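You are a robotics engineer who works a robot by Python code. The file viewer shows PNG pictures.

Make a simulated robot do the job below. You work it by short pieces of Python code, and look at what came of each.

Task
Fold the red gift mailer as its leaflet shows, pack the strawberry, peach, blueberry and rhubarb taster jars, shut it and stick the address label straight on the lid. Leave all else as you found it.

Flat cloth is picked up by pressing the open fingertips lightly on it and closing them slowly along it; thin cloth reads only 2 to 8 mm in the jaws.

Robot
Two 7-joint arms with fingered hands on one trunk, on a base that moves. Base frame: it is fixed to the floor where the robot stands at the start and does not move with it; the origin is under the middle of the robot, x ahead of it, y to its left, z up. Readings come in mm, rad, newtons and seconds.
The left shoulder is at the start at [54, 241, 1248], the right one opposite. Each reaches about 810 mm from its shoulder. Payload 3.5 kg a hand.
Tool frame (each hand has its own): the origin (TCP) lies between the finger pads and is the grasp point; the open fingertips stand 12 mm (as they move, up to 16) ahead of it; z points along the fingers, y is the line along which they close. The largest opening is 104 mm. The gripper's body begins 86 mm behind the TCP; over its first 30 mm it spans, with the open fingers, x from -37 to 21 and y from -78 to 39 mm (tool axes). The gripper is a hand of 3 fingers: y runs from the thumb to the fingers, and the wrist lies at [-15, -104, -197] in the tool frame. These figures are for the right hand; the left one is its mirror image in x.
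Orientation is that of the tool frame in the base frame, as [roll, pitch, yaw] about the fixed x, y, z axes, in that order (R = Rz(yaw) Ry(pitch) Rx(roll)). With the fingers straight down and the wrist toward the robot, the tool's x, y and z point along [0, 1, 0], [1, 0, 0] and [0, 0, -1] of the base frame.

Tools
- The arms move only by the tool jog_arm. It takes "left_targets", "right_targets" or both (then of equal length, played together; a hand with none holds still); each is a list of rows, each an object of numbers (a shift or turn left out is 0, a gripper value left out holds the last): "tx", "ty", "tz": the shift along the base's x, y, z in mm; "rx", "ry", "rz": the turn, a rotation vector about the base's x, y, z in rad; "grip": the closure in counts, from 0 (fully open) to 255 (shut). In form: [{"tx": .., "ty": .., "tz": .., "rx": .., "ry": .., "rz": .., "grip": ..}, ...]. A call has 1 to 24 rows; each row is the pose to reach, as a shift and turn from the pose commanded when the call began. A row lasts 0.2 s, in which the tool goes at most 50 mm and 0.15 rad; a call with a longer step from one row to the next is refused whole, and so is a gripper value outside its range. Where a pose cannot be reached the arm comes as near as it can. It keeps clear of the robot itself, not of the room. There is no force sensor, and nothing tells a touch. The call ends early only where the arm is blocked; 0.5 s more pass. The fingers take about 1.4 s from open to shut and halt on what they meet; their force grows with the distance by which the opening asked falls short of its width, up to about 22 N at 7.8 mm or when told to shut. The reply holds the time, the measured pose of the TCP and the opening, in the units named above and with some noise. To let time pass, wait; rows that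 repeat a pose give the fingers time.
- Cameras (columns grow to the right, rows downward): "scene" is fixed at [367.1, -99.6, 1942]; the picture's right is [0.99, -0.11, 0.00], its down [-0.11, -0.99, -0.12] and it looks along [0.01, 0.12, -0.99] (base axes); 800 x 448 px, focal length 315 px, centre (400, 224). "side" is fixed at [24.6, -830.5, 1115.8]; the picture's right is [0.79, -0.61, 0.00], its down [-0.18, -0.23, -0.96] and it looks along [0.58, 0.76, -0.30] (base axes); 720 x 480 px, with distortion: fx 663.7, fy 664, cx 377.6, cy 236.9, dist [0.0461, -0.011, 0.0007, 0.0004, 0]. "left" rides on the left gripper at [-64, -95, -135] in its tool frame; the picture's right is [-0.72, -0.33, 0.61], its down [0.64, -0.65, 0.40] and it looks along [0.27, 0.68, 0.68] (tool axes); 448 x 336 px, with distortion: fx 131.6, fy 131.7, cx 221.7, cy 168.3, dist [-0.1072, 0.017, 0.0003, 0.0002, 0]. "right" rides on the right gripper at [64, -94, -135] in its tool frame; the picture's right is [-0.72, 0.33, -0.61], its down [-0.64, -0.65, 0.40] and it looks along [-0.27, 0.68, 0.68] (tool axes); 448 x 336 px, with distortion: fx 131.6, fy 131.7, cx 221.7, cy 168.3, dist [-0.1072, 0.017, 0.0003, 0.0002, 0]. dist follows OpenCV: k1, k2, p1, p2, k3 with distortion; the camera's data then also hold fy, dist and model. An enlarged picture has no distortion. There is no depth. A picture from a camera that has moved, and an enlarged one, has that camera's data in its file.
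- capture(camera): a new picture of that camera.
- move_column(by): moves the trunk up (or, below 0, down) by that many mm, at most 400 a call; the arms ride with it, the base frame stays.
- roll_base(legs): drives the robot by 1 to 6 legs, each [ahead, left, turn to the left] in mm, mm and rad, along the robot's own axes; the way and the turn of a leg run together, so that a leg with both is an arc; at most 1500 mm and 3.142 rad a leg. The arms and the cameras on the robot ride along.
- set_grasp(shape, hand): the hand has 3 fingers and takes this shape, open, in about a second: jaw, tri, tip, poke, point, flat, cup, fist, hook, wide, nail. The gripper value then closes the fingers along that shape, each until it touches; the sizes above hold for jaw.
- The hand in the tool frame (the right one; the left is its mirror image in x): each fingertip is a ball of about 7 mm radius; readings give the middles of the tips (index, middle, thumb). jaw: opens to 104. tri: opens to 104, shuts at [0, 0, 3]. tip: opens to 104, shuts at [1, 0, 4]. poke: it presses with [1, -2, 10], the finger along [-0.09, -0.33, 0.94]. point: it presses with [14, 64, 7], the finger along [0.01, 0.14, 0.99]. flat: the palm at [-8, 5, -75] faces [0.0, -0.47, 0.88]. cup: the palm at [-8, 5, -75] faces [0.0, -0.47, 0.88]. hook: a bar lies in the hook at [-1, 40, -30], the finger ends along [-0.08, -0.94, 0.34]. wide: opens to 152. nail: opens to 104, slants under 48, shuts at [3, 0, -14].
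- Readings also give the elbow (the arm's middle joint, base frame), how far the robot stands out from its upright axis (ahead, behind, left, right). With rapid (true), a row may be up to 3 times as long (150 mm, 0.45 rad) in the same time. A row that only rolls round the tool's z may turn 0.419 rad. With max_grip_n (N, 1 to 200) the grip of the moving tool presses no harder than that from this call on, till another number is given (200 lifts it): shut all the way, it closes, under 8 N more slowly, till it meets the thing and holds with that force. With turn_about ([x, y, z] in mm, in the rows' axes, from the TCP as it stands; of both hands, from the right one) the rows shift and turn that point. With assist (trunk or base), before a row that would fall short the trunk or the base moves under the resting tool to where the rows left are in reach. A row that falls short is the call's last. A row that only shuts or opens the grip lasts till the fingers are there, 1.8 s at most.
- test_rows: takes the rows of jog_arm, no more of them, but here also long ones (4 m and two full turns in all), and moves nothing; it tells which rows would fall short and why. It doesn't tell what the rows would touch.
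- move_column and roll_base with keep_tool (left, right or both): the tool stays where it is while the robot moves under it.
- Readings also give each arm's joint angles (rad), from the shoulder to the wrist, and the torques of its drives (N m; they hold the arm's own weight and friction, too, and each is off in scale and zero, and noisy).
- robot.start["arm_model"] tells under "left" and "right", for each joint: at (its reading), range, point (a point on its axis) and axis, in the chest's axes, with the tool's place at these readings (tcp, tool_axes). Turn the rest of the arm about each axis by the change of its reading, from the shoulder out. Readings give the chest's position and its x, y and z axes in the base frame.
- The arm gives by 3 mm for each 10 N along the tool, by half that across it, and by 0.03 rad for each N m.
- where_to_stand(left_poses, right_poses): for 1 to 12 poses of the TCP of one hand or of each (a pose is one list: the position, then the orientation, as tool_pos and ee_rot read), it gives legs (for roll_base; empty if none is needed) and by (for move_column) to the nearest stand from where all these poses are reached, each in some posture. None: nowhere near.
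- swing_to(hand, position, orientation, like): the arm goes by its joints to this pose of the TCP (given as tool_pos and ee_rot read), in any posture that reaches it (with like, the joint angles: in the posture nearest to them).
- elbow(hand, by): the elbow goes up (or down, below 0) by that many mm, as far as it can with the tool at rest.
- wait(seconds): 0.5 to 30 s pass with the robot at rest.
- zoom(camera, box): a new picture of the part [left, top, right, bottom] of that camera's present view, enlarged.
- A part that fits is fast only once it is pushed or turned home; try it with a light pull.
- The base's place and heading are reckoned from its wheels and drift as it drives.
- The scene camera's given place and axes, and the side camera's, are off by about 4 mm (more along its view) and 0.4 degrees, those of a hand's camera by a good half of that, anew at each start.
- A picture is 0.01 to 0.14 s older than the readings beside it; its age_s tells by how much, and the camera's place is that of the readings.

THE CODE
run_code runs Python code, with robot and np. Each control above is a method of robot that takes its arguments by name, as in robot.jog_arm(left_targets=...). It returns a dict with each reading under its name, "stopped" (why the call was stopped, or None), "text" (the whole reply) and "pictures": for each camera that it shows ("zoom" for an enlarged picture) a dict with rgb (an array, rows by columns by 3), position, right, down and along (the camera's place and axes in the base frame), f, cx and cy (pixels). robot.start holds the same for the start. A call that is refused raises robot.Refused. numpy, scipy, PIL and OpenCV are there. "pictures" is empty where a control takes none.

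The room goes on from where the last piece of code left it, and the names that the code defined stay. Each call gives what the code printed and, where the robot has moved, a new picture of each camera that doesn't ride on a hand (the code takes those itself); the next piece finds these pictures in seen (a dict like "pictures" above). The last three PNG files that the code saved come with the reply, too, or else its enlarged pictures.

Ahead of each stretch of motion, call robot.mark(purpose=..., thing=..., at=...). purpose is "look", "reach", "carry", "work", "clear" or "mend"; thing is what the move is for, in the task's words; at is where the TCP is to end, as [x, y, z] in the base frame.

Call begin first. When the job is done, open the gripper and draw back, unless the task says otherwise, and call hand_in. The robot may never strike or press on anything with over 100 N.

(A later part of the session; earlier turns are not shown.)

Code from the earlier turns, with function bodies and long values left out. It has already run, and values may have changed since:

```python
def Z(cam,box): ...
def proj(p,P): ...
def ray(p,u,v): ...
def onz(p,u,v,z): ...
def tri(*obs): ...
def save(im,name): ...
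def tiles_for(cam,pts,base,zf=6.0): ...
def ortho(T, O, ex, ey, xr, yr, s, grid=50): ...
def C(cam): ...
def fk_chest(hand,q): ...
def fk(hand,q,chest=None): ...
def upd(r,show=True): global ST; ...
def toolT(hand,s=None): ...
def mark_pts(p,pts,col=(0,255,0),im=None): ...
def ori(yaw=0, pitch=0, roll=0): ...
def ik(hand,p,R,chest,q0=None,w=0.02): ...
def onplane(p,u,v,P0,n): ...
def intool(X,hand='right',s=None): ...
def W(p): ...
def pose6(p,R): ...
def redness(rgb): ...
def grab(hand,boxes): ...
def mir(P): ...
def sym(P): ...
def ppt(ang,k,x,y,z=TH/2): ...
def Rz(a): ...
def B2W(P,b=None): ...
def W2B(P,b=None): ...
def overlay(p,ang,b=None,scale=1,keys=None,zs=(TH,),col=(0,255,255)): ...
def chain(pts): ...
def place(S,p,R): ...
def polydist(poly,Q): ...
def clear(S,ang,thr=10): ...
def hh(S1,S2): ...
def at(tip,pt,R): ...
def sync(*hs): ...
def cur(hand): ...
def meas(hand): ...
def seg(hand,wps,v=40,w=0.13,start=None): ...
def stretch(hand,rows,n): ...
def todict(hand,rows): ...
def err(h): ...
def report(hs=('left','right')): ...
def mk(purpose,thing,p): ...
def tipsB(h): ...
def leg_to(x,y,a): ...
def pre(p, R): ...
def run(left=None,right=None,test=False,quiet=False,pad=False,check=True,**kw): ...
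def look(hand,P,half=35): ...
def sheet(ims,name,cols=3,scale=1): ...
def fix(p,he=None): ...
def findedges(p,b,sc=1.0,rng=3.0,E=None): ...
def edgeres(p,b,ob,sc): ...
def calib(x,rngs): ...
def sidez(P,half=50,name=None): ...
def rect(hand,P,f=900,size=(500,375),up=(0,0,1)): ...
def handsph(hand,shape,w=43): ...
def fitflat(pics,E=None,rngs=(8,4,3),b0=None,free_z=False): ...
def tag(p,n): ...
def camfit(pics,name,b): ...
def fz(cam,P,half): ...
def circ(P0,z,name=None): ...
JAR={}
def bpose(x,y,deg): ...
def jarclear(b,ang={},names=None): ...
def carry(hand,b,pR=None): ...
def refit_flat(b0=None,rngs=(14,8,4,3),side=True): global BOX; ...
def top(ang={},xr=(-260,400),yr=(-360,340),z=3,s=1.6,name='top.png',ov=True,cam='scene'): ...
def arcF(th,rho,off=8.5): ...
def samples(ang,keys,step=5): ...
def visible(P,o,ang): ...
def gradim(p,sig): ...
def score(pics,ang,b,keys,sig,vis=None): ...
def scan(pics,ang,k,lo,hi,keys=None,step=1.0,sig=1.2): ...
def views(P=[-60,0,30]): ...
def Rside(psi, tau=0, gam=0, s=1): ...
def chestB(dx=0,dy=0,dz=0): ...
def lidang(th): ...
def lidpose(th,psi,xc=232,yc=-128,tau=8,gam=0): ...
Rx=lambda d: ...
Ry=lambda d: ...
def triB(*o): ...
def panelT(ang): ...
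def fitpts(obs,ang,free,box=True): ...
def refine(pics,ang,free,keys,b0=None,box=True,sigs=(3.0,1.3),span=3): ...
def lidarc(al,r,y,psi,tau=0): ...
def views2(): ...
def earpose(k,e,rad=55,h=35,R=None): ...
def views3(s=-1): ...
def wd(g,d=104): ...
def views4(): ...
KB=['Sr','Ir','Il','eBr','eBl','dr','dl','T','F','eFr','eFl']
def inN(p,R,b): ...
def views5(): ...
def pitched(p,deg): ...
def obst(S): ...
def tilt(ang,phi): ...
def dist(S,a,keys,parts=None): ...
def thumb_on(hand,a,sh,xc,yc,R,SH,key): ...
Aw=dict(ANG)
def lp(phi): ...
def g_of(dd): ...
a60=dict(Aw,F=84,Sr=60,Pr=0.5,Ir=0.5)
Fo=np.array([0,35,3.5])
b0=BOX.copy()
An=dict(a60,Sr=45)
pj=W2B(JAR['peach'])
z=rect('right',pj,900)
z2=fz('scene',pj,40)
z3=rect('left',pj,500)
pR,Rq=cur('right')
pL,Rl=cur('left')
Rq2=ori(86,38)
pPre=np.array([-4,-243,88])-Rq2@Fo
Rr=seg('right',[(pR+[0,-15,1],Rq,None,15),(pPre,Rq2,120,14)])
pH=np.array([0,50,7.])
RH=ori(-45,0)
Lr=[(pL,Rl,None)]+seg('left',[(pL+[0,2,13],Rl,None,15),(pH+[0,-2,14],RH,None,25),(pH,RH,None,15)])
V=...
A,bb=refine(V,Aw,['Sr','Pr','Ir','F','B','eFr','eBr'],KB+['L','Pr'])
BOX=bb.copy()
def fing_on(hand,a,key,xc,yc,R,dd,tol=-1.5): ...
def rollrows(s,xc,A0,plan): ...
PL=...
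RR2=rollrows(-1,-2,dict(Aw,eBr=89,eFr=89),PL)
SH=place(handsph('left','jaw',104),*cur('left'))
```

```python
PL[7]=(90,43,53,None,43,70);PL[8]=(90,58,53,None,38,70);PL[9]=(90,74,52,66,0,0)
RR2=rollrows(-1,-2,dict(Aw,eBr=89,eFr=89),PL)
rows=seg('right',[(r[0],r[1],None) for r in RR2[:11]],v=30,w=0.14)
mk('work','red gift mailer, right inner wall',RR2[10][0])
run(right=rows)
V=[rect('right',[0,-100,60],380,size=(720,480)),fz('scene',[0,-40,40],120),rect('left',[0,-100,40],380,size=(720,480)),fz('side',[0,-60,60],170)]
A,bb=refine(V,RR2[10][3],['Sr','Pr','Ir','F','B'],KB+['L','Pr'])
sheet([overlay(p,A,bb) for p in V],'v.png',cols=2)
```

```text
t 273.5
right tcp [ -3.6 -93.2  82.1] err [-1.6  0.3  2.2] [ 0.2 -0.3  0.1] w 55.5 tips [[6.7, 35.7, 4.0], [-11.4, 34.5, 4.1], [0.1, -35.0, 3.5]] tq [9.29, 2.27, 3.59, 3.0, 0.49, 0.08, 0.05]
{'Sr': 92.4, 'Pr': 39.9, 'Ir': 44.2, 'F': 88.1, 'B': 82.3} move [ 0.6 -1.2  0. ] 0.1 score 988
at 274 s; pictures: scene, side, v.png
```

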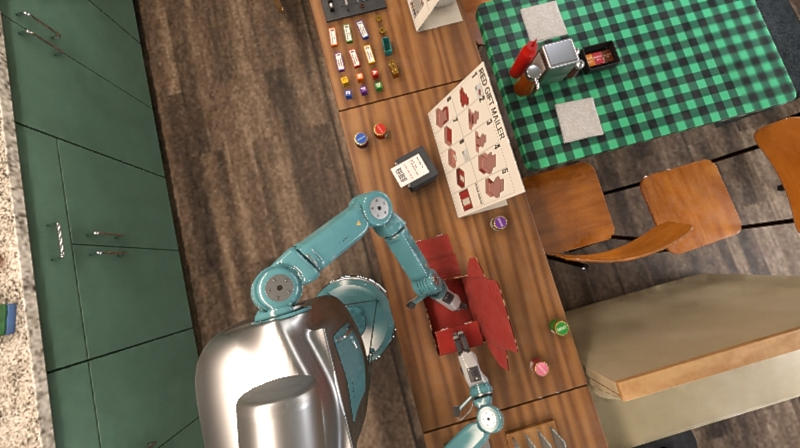

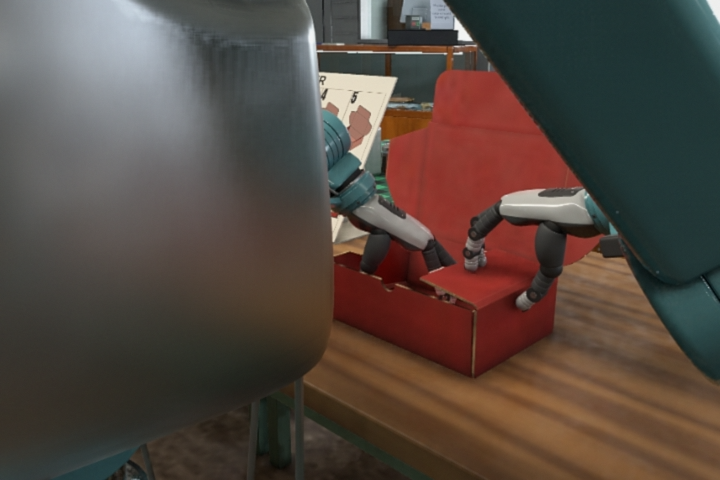

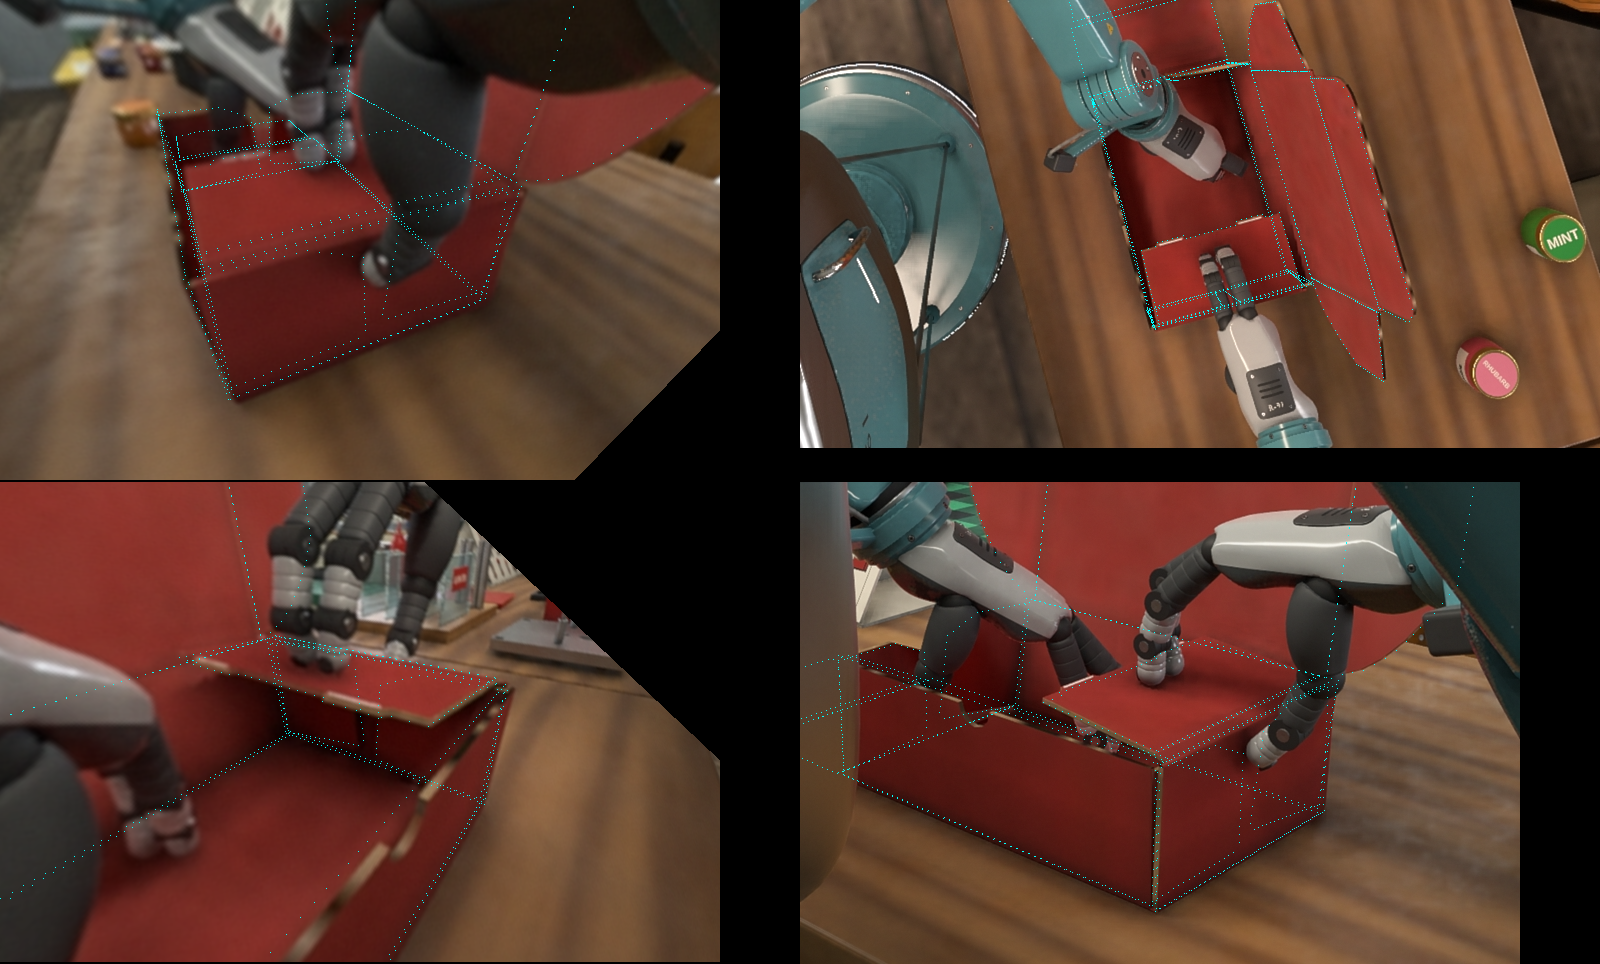

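```python
BOX[:3]=B2W([0.6,-0.5,0]);Aw.update(F=88.2,B=82.5,eFr=89,eBr=89)
RR2=rollrows(-1,-2,Aw,PL)
off=np.array([0,0,-1.5])
rows=seg('right',[(r[0]+off,r[1],round(r[2])) for r in RR2[11:16]],v=30,w=0.148)
print([(p.round(),g) for p,R,g in rows])
mk('work','red gift mailer, right inner wall',rows[-1][0])
run(right=rows,max_grip_n=200)
V=[rect('right',[0,-100,50],420,size=(720,480)),fz('scene',[0,-60,40],80),rect('left',[0,-100,35],480,size=(720,480)),fz('side',[0,-70,60],150)]
A,bb=refine(V,RR2[15][3],['Sr','Pr','Ir','F','B'],KB+['L','Pr'])
sheet([overlay(p,A,bb) for p in V],'v.png',cols=2)
```

```text
[(array([ -2., -92.,  72.]), 134), (array([ -2., -92.,  65.]), 145), (array([ -2., -94.,  59.]), 158), (array([ -2., -97.,  53.]), 173), (array([  -2., -101.,   48.]), 193)]
t 275.1
right tcp [ -2.2 -99.5  56.1] err [-0.2  1.7  7.9] [ 0.2 -0.3 -0.1] w 23.6 tips [[6.9, 13.8, 2.0], [-11.0, 15.6, 2.3], [0.7, -15.5, 1.7]] tq [6.67, 1.26, 1.22, 1.07, -0.25, 0.46, -0.11]
{'Sr': 91.9, 'Pr': 77.1, 'Ir': 74.7, 'F': 88.5, 'B': 85.6} move [-0.2  5.   0. ] -0.9 score 654
at 275 s; pictures: scene, side, v.png
```

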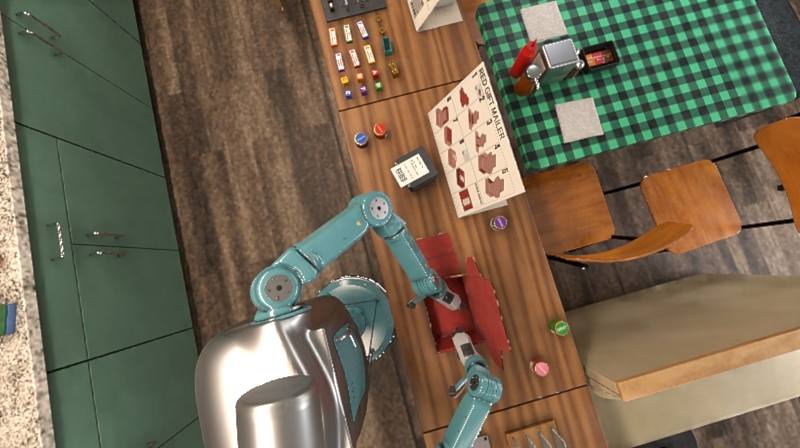

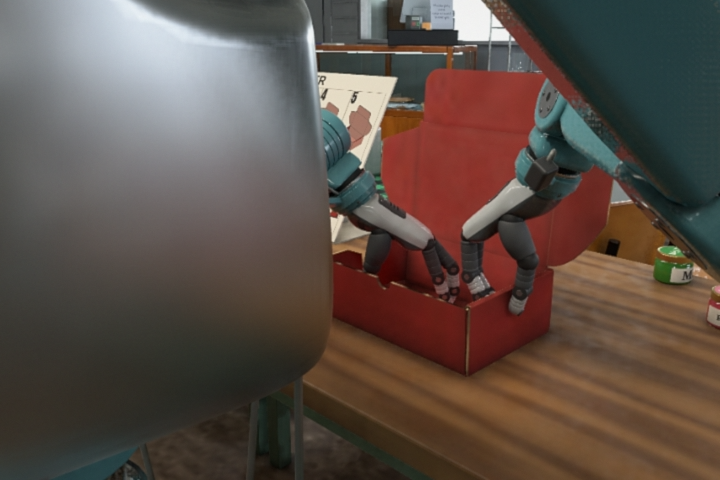

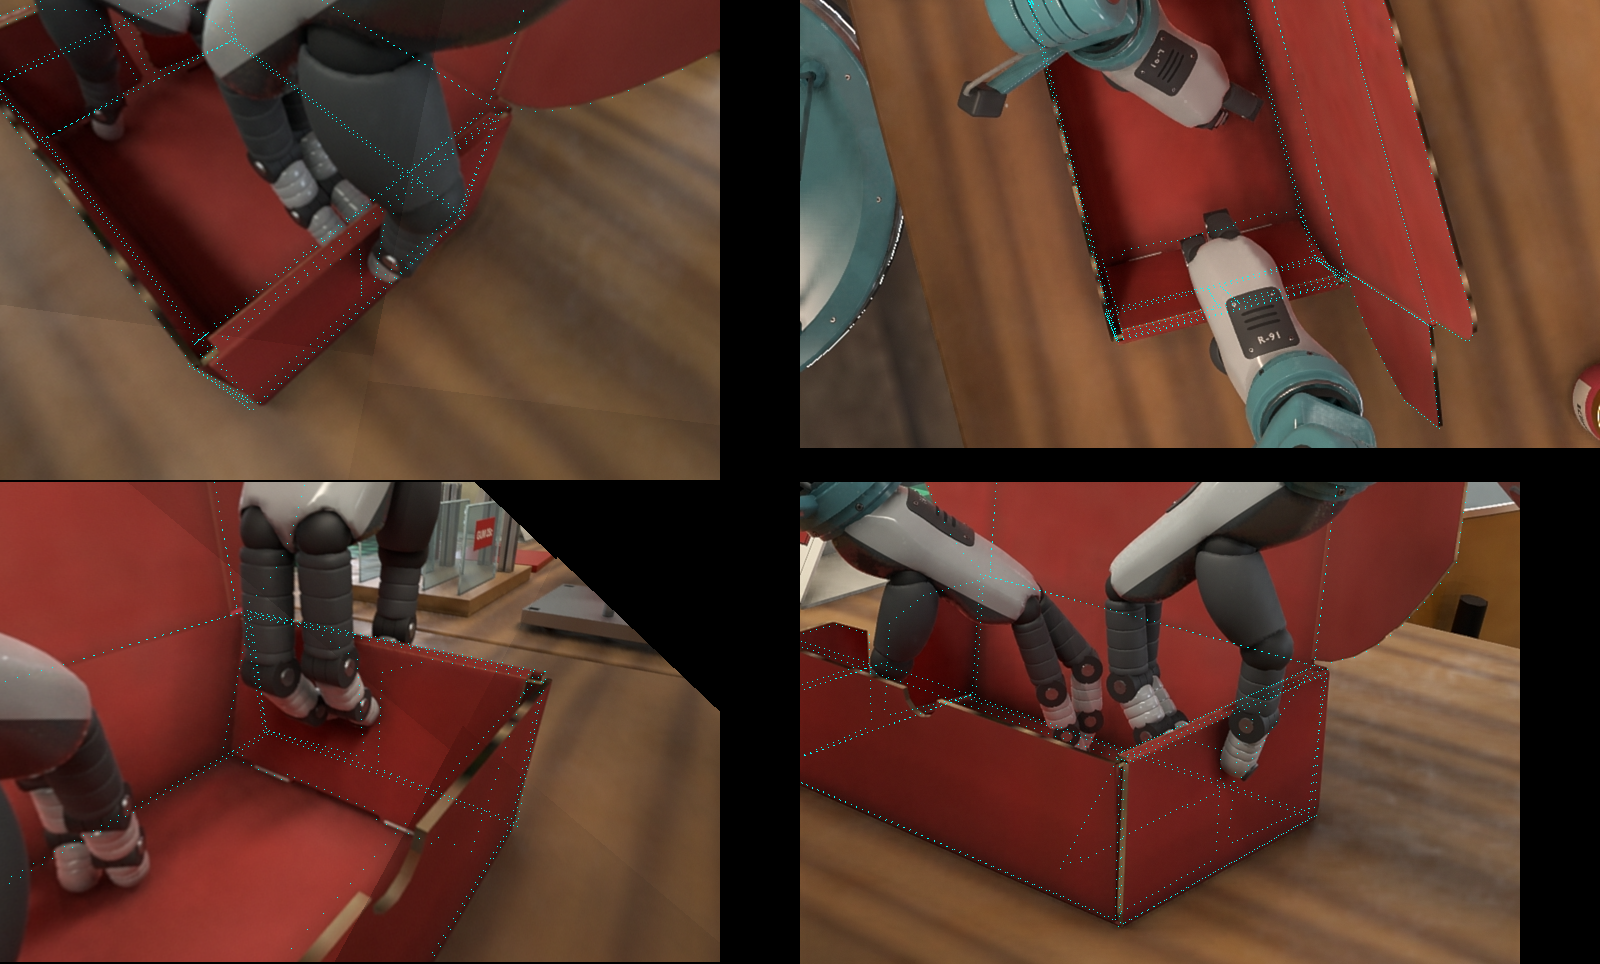

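```python
BOX=bb.copy();Aw.update(B=85.5)
print(cur('right')[0].round(1),tipsB('right').round(1))
p,R=cur('right')
rows=[(np.array([p[0],-107.5,50.5]),ori(90,-11),212),(np.array([p[0],-109,49.5]),ori(90,-9),232),(np.array([p[0],-110,48.5]),ori(90,-7),255),(np.array([p[0],-110,48.5]),ori(90,-7),255)]
mk('work','red gift mailer, right inner wall',rows[-1][0])
run(right=rows)
print(tipsB('right').round(1))
V=[rect('right',[0,-100,50],420,size=(720,480)),fz('scene',[0,-60,40],80),rect('left',[0,-108,25],620,size=(720,480)),fz('side',[0,-70,60],150)]
A,bb=refine(V,dict(Aw,Sr=91,Pr=88,Ir=88),['Sr','Pr','Ir','F','B'],KB+['L','Pr'])
sheet([overlay(p,A,bb) for p in V[:2]]+[V[2]['rgb'],overlay(V[3],A,bb)],'v.png',cols=2)
```

```text
[  -0.2 -106.2   48.1] [[  -7.5  -91.5   51.2]
 [  10.4  -89.6   50.6]
 [  -0.9 -120.    57.6]]
t 276.2
right tcp [  -0.6 -107.5   54.4] err [-0.5  2.5  5.9] [-0.  -0.2 -0.1] w 21.4 tips [[7.0, 14.3, 3.7], [-11.2, 16.1, 3.6], [0.4, -12.8, 0.8]] tq [7.67, 2.59, 1.91, 0.59, -0.43, -0.39, -0.07]
[[  -7.6  -93.8   48.9]
 [  10.6  -92.    48.9]
 [  -1.  -120.3   55.1]]
{'Sr': 89.4, 'Pr': 87.1, 'Ir': 84.9, 'F': 87.8, 'B': 85.9} move [1.3 0.9 0. ] -0.5 score 649
at 276 s; pictures: scene, side, v.png
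```

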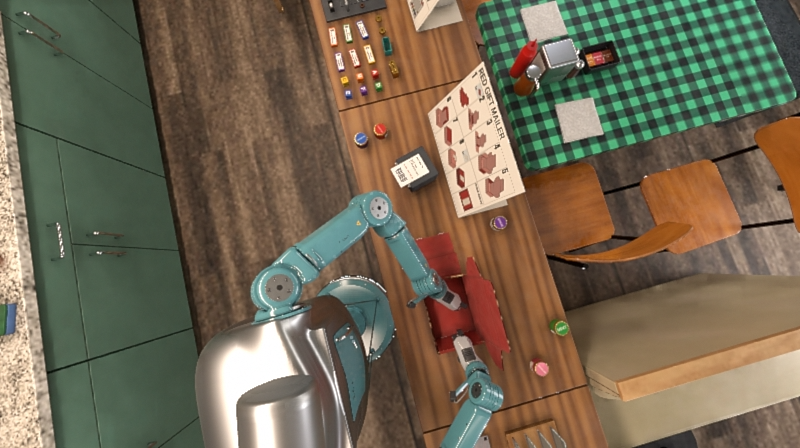

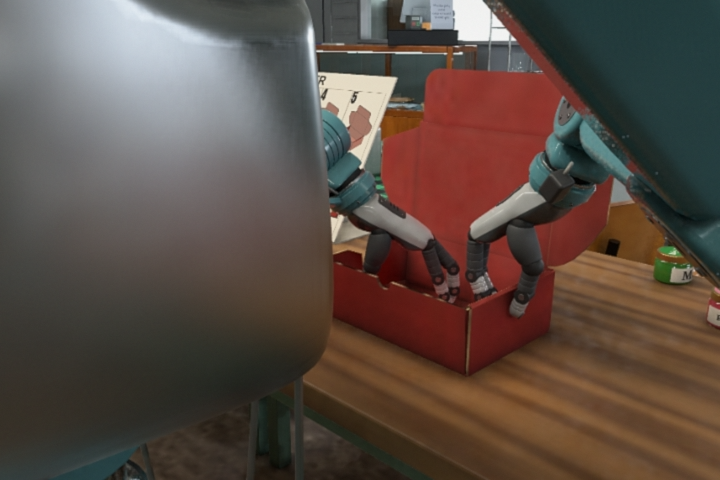

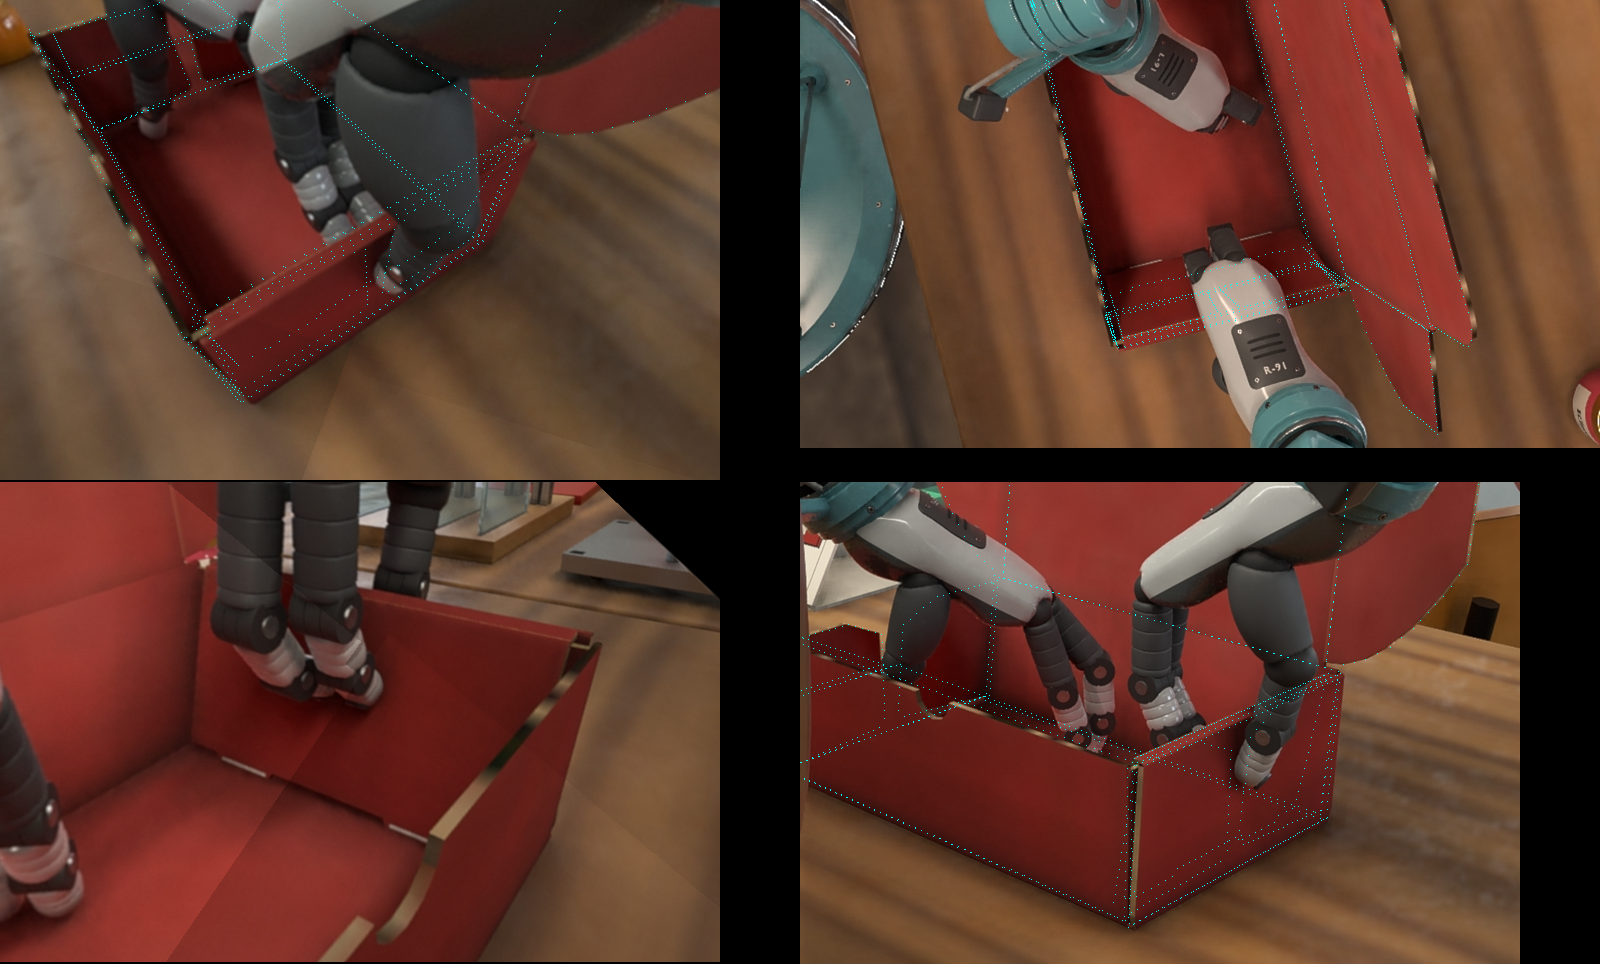

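```python
A,bb=refine(V,dict(Aw,Sr=90,Pr=79,Ir=78),['Sr','Pr','Ir','F','B'],KB+['L','Pr'])
print([ppt(A,'Ir',x,-274.3).round(1) for x in(-40,40)],ppt(A,'Ir',0,-198).round(1))
zl=rect('left',[0,-88,5],1100,size=(800,500));zs=fz('scene',[0,-100,20],36)
sheet([overlay(zl,A,bb),zl['rgb'],overlay(zs,A,bb),zs['rgb']],'v.png',cols=2)
```

```text
{'Sr': 89.1, 'Pr': 80.5, 'Ir': 79.1, 'F': 88.0, 'B': 85.8} move [1.1 0.8 0. ] -0.5 score 682
[array([-40. , -82.5,   7.4]), array([ 40. , -82.5,   7.4])] [   0.  -110.1   78.5]
at 276 s; pictures: v.png
```

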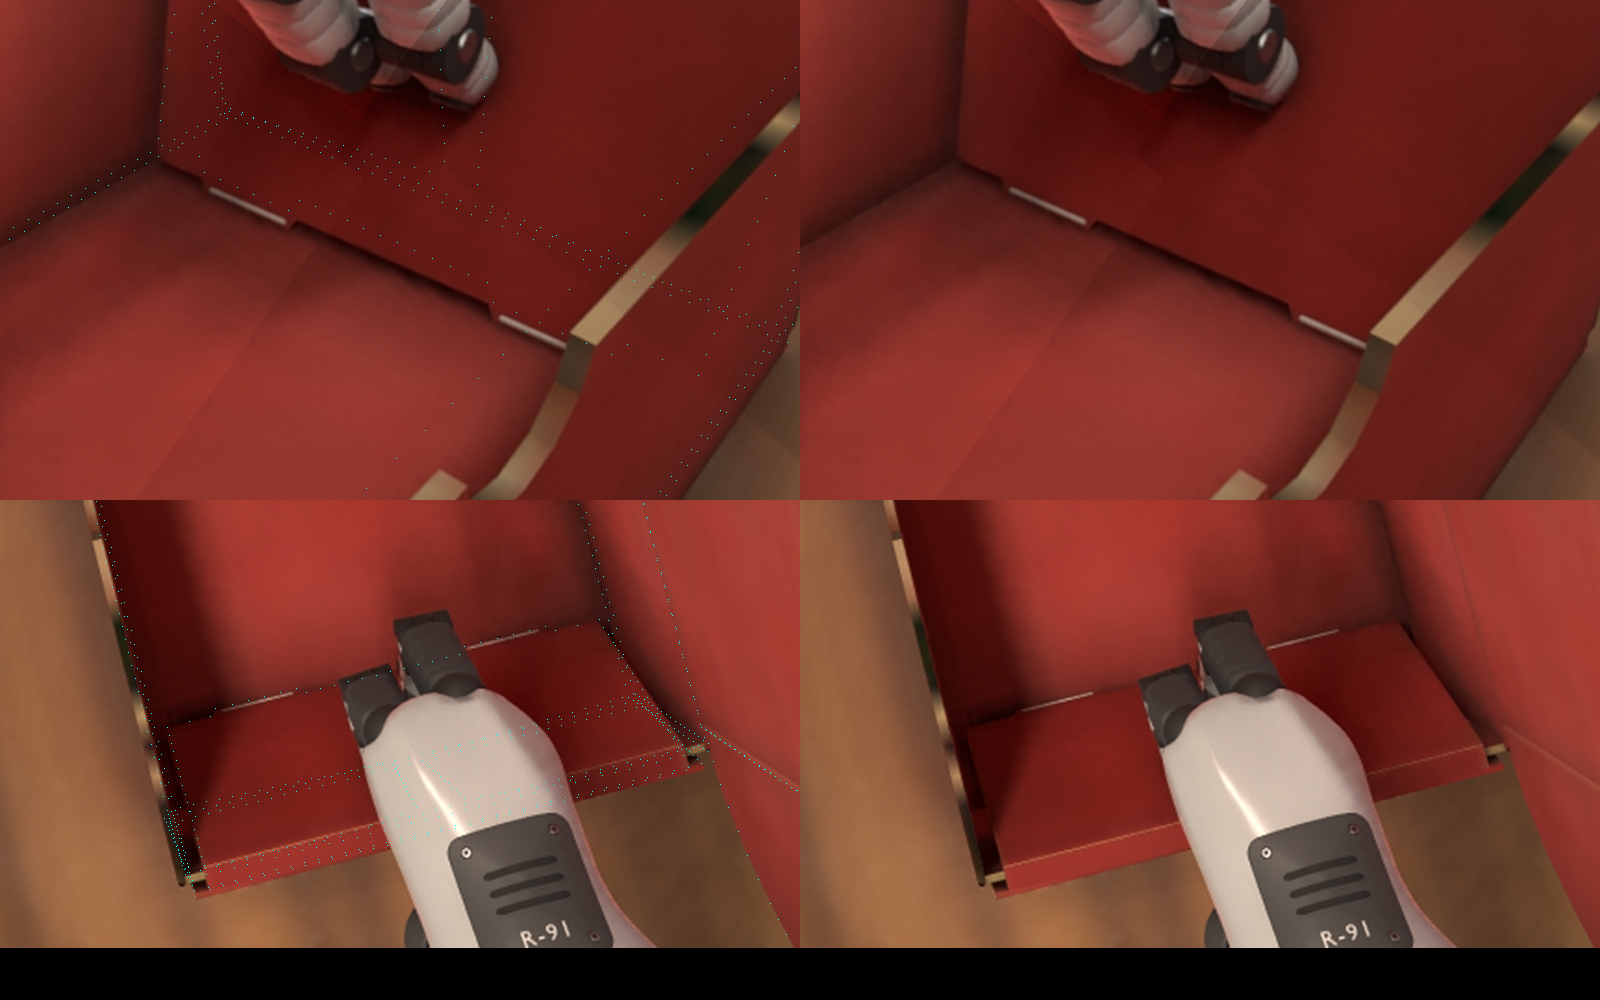

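```python
p,R=cur('right')
rows=[(p+[0,0,3.5],R,255),(p+[0,0,6.5],R,255)]
mk('work','red gift mailer, right inner wall',rows[-1][0])
run(right=rows)
print(tipsB('right').round(1))
zl=rect('left',[0,-100,25],750,size=(800,500));zs=fz('scene',[0,-100,20],36)
sheet([zl['rgb'],zs['rgb']],'v.png',cols=2)
```

```text
t 277.1
right tcp [  -1.2 -110.3   56. ] err [-1.  -0.3  1. ] [-0.1  0.1 -0. ] w 18.2 tips [[5.4, 14.9, 3.2], [-11.8, 16.3, 3.0], [-0.1, -12.3, 2.3]] tq [10.99, 1.3, 4.49, 3.26, 0.52, 0.09, 0.06]
[[  -6.6  -95.9   50.9]
 [  10.6  -94.5   50.9]
 [  -1.1 -122.8   55.2]]
at 277 s; pictures: scene, side, v.png
```

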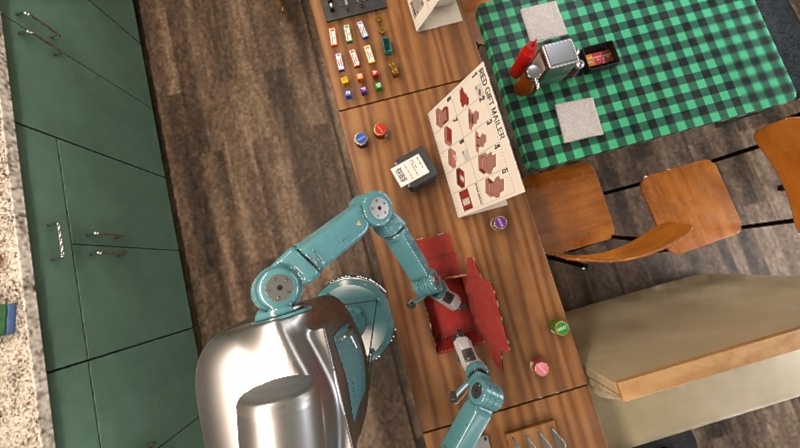

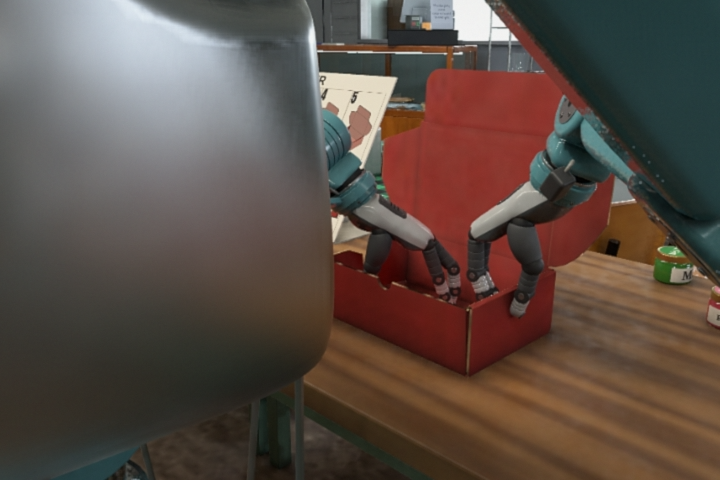

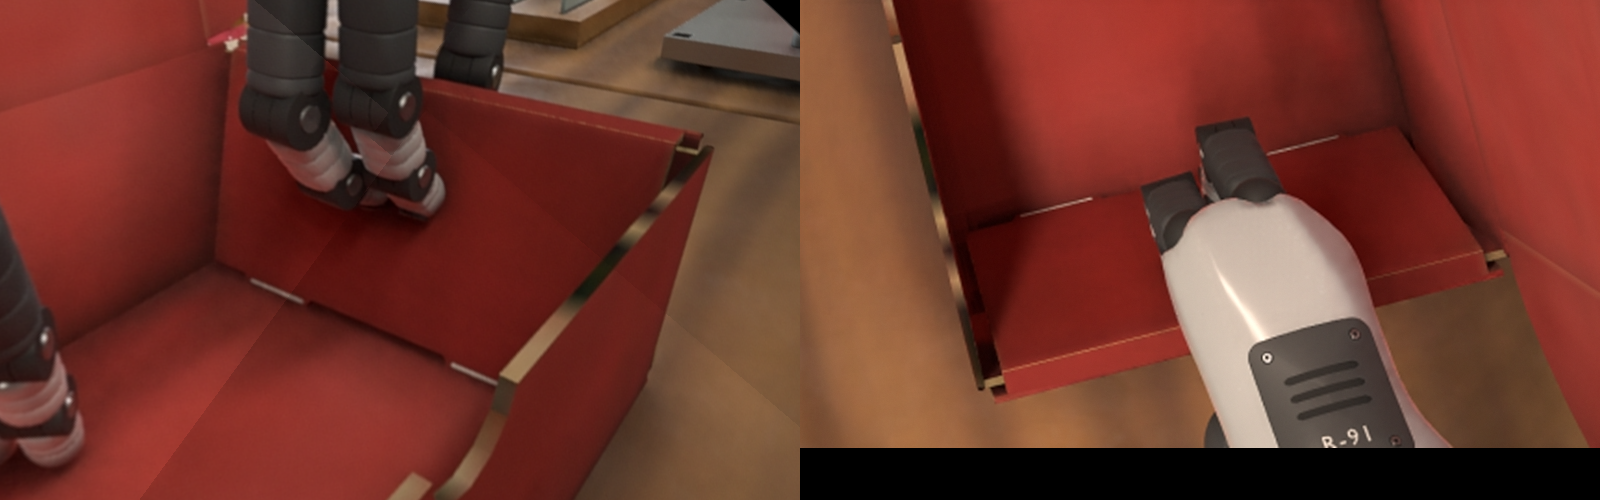

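```python
def fpose(s,F,pit,g):
    R=ori(-s*90,pit);dd=2*(59.5-0.2045*g);return (np.array(F,float)-R@np.array([0,dd/2,3.5]),R,g)
rows=[fpose(-1,(0,-92,48),-6,200),fpose(-1,(0,-88,41),-4,165),fpose(-1,(0,-85,32),-2,165),fpose(-1,(0,-82,23),0,165),fpose(-1,(0,-81,19),0,165)]
for p,R,g in rows: print(p.round(1),clear(place(handsph('right','jaw',wd(g)),p,R),A,5),hh(place(handsph('right','jaw',wd(g)),p,R),SH))
mk('mend','red gift mailer, right inner wall',rows[-1][0])
run(right=rows)
print(tipsB('right').round(1))
zl=rect('left',[0,-100,25],750,size=(800,500));zs=fz('scene',[0,-100,20],36)
sheet([zl['rgb'],zs['rgb']],'v.png',cols=2)
```

```text
[  -0.  -110.1   53.4] [('thumb', 'Sr', 3.0), ('index', 'Ir', -4.0), ('mid', 'Ir', -4.0)] (63, 'mid', 'index')
[  -0.  -113.5   46.3] [('index', 'Ir', -2.8), ('mid', 'Ir', -2.8)] (62, 'mid', 'index')
[  -0.  -110.6   36.4] [('index', 'Ir', -3.2), ('mid', 'Ir', -3.2)] (58, 'mid', 'index')
[  -0.  -107.8   26.5] [('index', 'Ir', -3.7), ('mid', 'Ir', -3.7)] (54, 'mid', 'index')
[  -0.  -106.8   22.5] [('index', 'Ir', -4.2), ('mid', 'Ir', -4.2)] (52, 'mid', 'index')
t 278.6
right tcp [  -2.  -106.7   23.6] err [-2.   0.   1.1] [ 0.2 -0.1  0. ] w 42.8 tips [[6.3, 29.9, 3.5], [-10.9, 30.3, 3.8], [-0.1, -25.2, 3.2]] tq [9.62, 1.54, 3.3, 3.45, 0.3, 0.11, 0.12]
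[[  -8.3  -76.8   20.2]
 [   8.9  -76.4   19.9]
 [  -1.9 -131.9   20.3]]
at 279 s; pictures: scene, side, v.png
```

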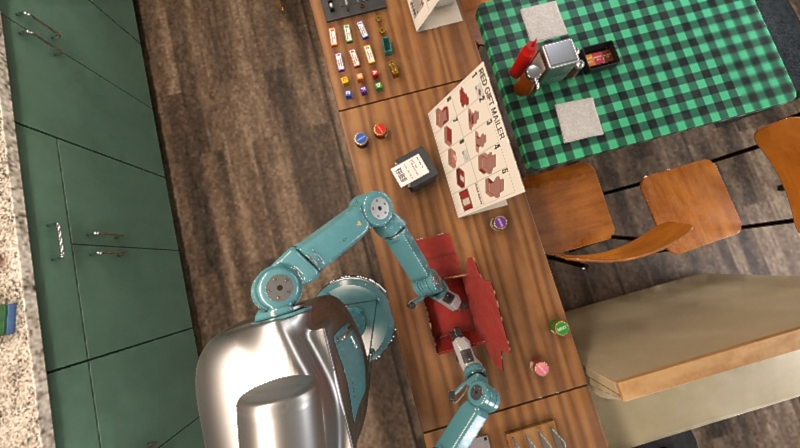

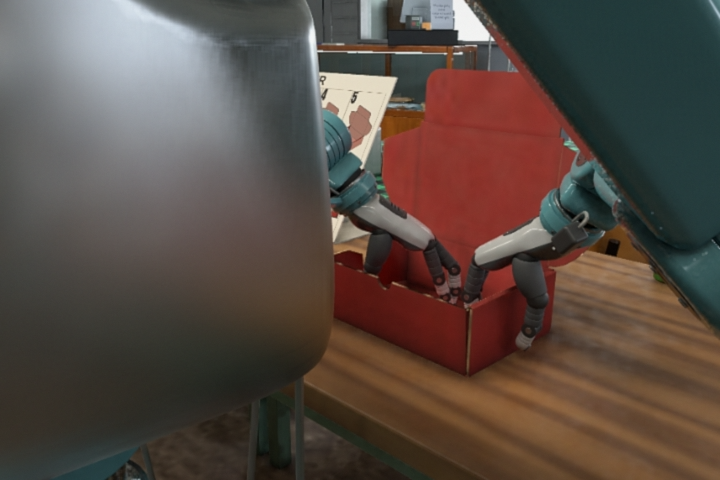

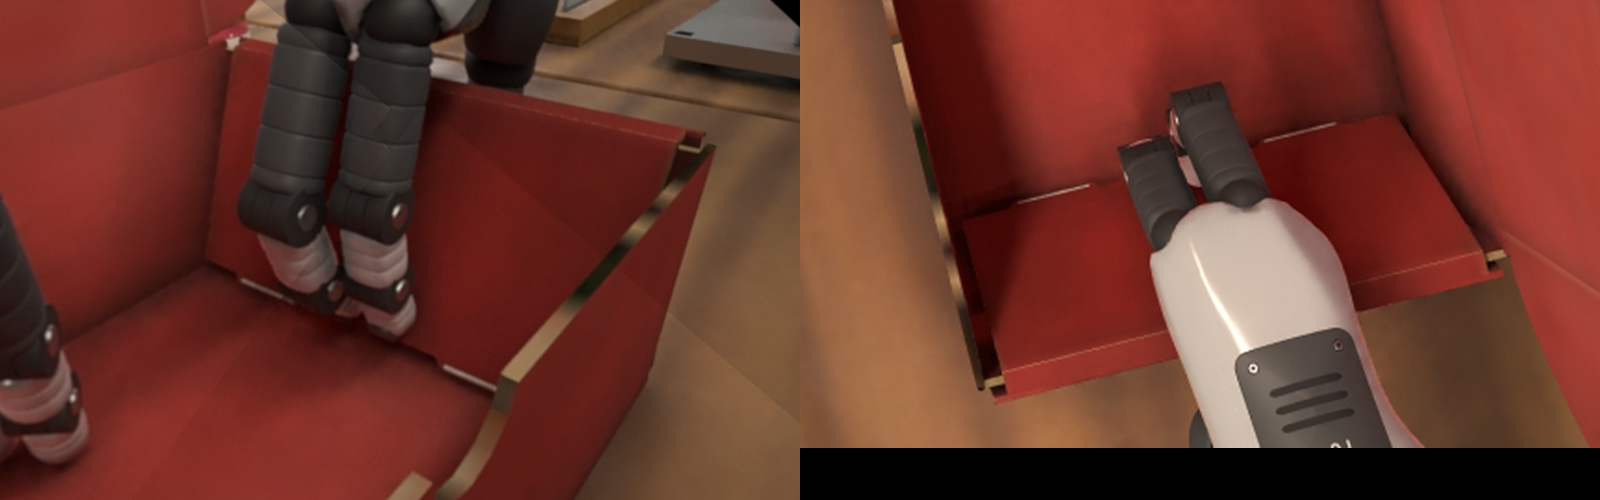

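```python
R=ori(90,0)
rows=[(np.array([0,-107.5,23.]),R,200),(np.array([0,-109,23.]),R,230),(np.array([0,-111,23.]),R,255),(np.array([0,-111,23.]),R,255)]
mk('work','red gift mailer, right inner wall',rows[-1][0])
run(right=rows)
print(tipsB('right').round(1))
zl=rect('left',[0,-100,25],750,size=(800,500));zs=fz('scene',[0,-100,20],36)
sheet([zl['rgb'],zs['rgb']],'v.png',cols=2)
```

```text
t 281.3
right tcp [  -2.2 -112.7   23.5] err [-2.2 -1.7  0.5] [ 0. -0. -0.] w 17.1 tips [[6.4, 14.5, 3.3], [-11.1, 15.0, 1.4], [1.0, -8.8, 1.0]] tq [11.88, -0.27, 4.84, 5.22, 1.15, 0.88, 0.11]
[[  -8.5  -98.2   20.2]
 [   9.   -97.7   22.1]
 [  -3.2 -121.5   22.5]]
at 281 s; pictures: scene, side, v.png
```

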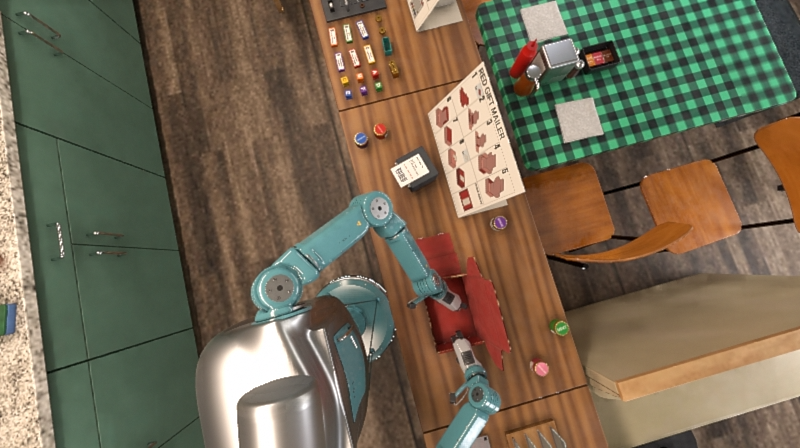

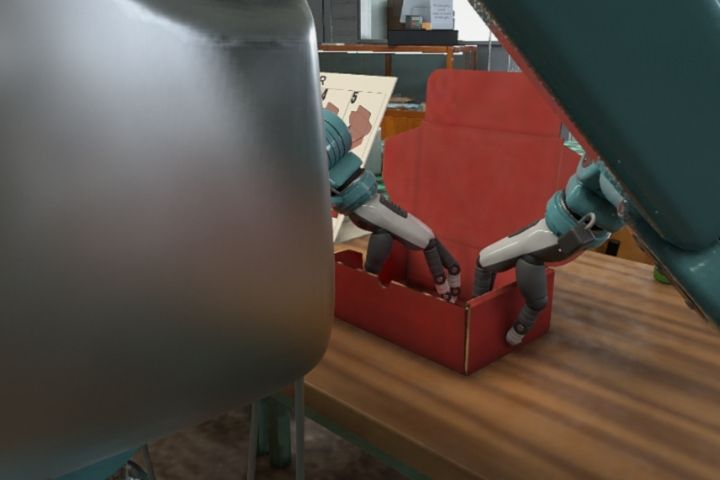

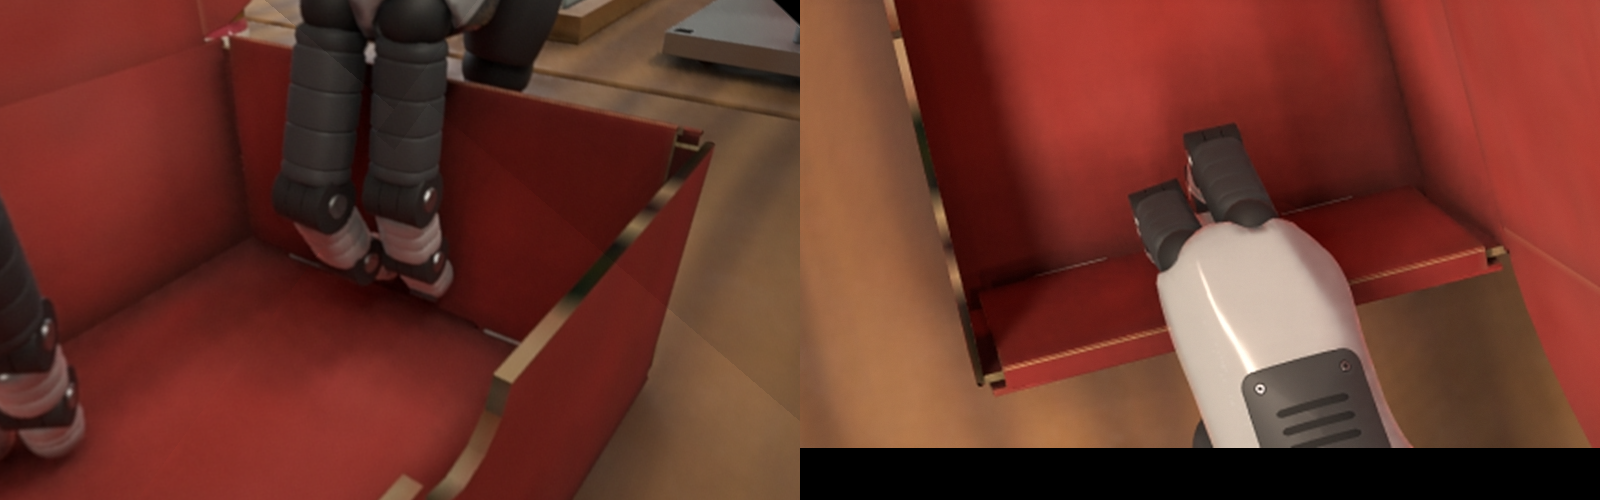

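```python
V=[rect('right',[0,-100,50],420,size=(720,480)),fz('scene',[0,-60,40],80),rect('left',[0,-108,25],620,size=(720,480)),fz('side',[0,-70,60],150)]
A,bb=refine(V,dict(Aw,Sr=90,Pr=88,Ir=88),['Sr','Pr','Ir','F','B'],KB+['L','Pr'])
print([ppt(A,'Ir',x,-274.3).round(1) for x in(-40,40)],ppt(A,'Ir',0,-198).round(1))
z1=rect('left',[-40,-106,3],2000,size=(700,450));z2=rect('left',[45,-106,3],2000,size=(700,450));z3=fz('scene',[0,-106,10],33)
print(W2B(z1['position']))
slot=[B2W(W2B(B2W([x,y,3],bb))) for x in(-55,-26,26,55) for y in(-107,-112)]
sheet([mark_pts(q,W2B(np.array(slot))) for q in(z1,z2,z3)]+[overlay(V[3],A,bb)],'v.png',cols=2)
```

```text
{'Sr': 92.3, 'Pr': 88.7, 'Ir': 88.1, 'F': 87.7, 'B': 85.5} move [2.  1.5 0. ] -1.4 score 710
[array([ -40. , -104.6,    0.8]), array([  40. , -104.6,    0.8])] [   0.  -105.8   77.1]
[-113.96261345   65.14243244  144.77128376]
at 281 s; pictures: v.png
```

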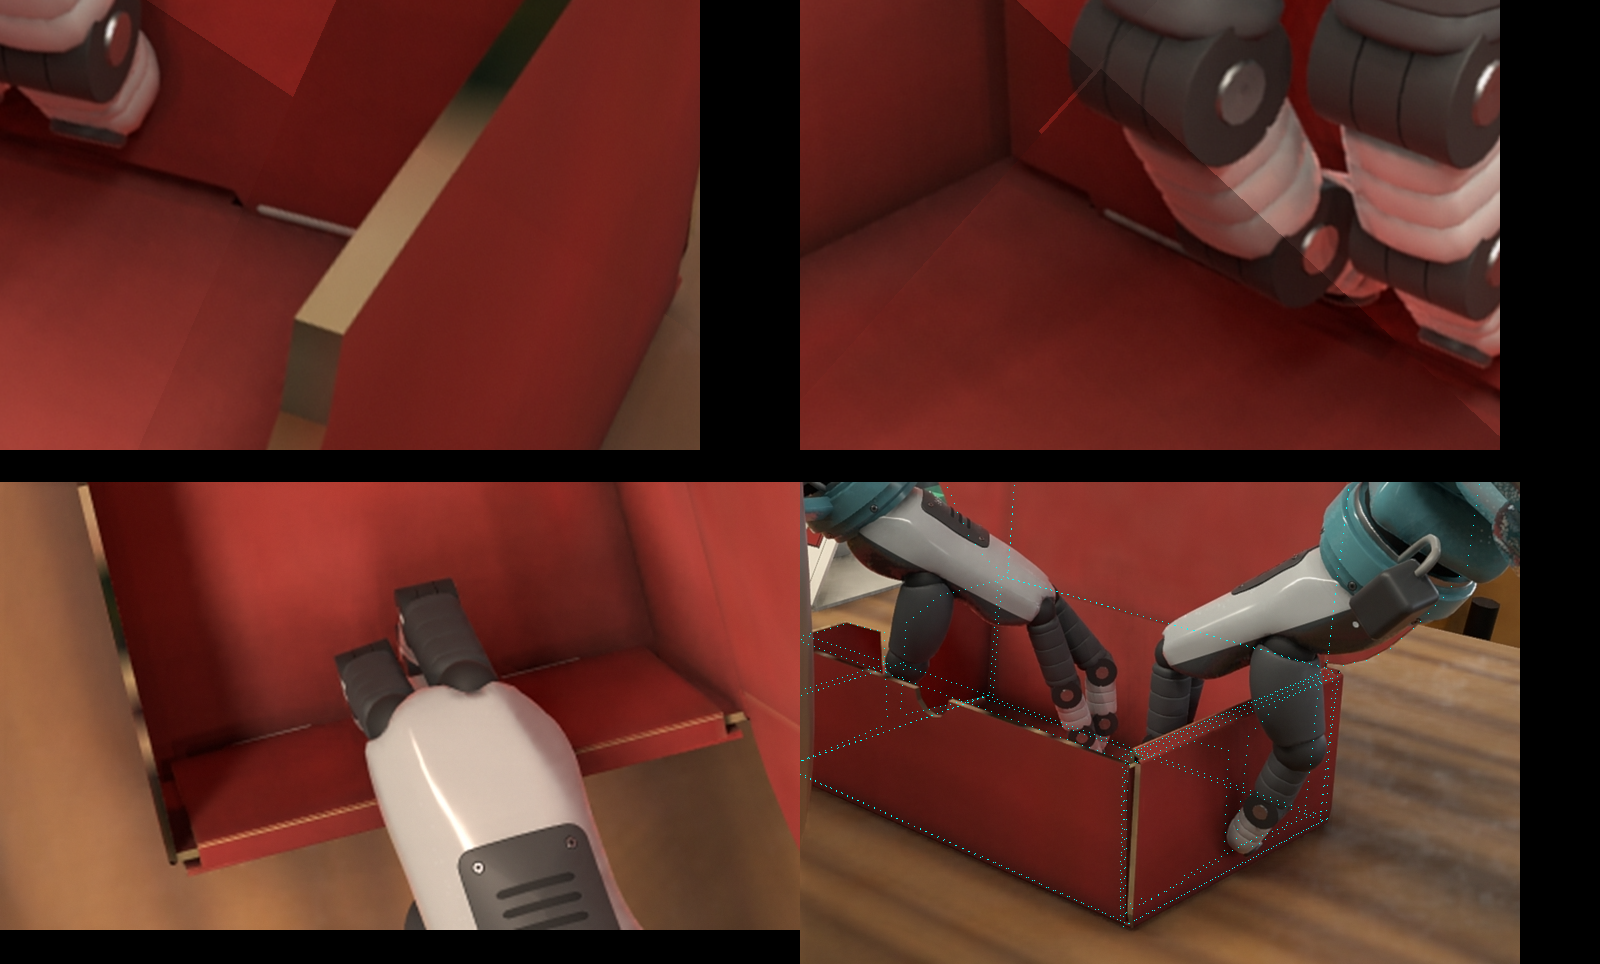

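```python
rows=[(np.array([0,-115.,22.5]),ori(90,0),255)]
mk('work','red gift mailer, right inner wall',rows[-1][0])
run(right=rows)
print(tipsB('right').round(1))
z1=rect('left',[-40,-106,3],2000,size=(700,450));z2=rect('left',[45,-106,3],2000,size=(700,450));z3=fz('scene',[0,-106,10],33)
sheet([q['rgb'] for q in(z1,z2,z3)],'v.png',cols=2)
```

```text
t 282.3
right tcp [  -0.9 -113.1   23. ] err [-0.9  1.9  0.5] [ 0.3 -0.1 -0. ] w 10.5 tips [[6.0, 11.5, 4.1], [-9.9, 13.7, 2.7], [1.1, -6.7, 1.2]] tq [11.34, 2.54, 4.45, 3.43, 0.37, -0.07, 0.1]
[[  -6.9 -101.6   18.9]
 [   9.   -99.4   20.3]
 [  -2.  -119.8   21.7]]
at 282 s; pictures: scene, side, v.png
```

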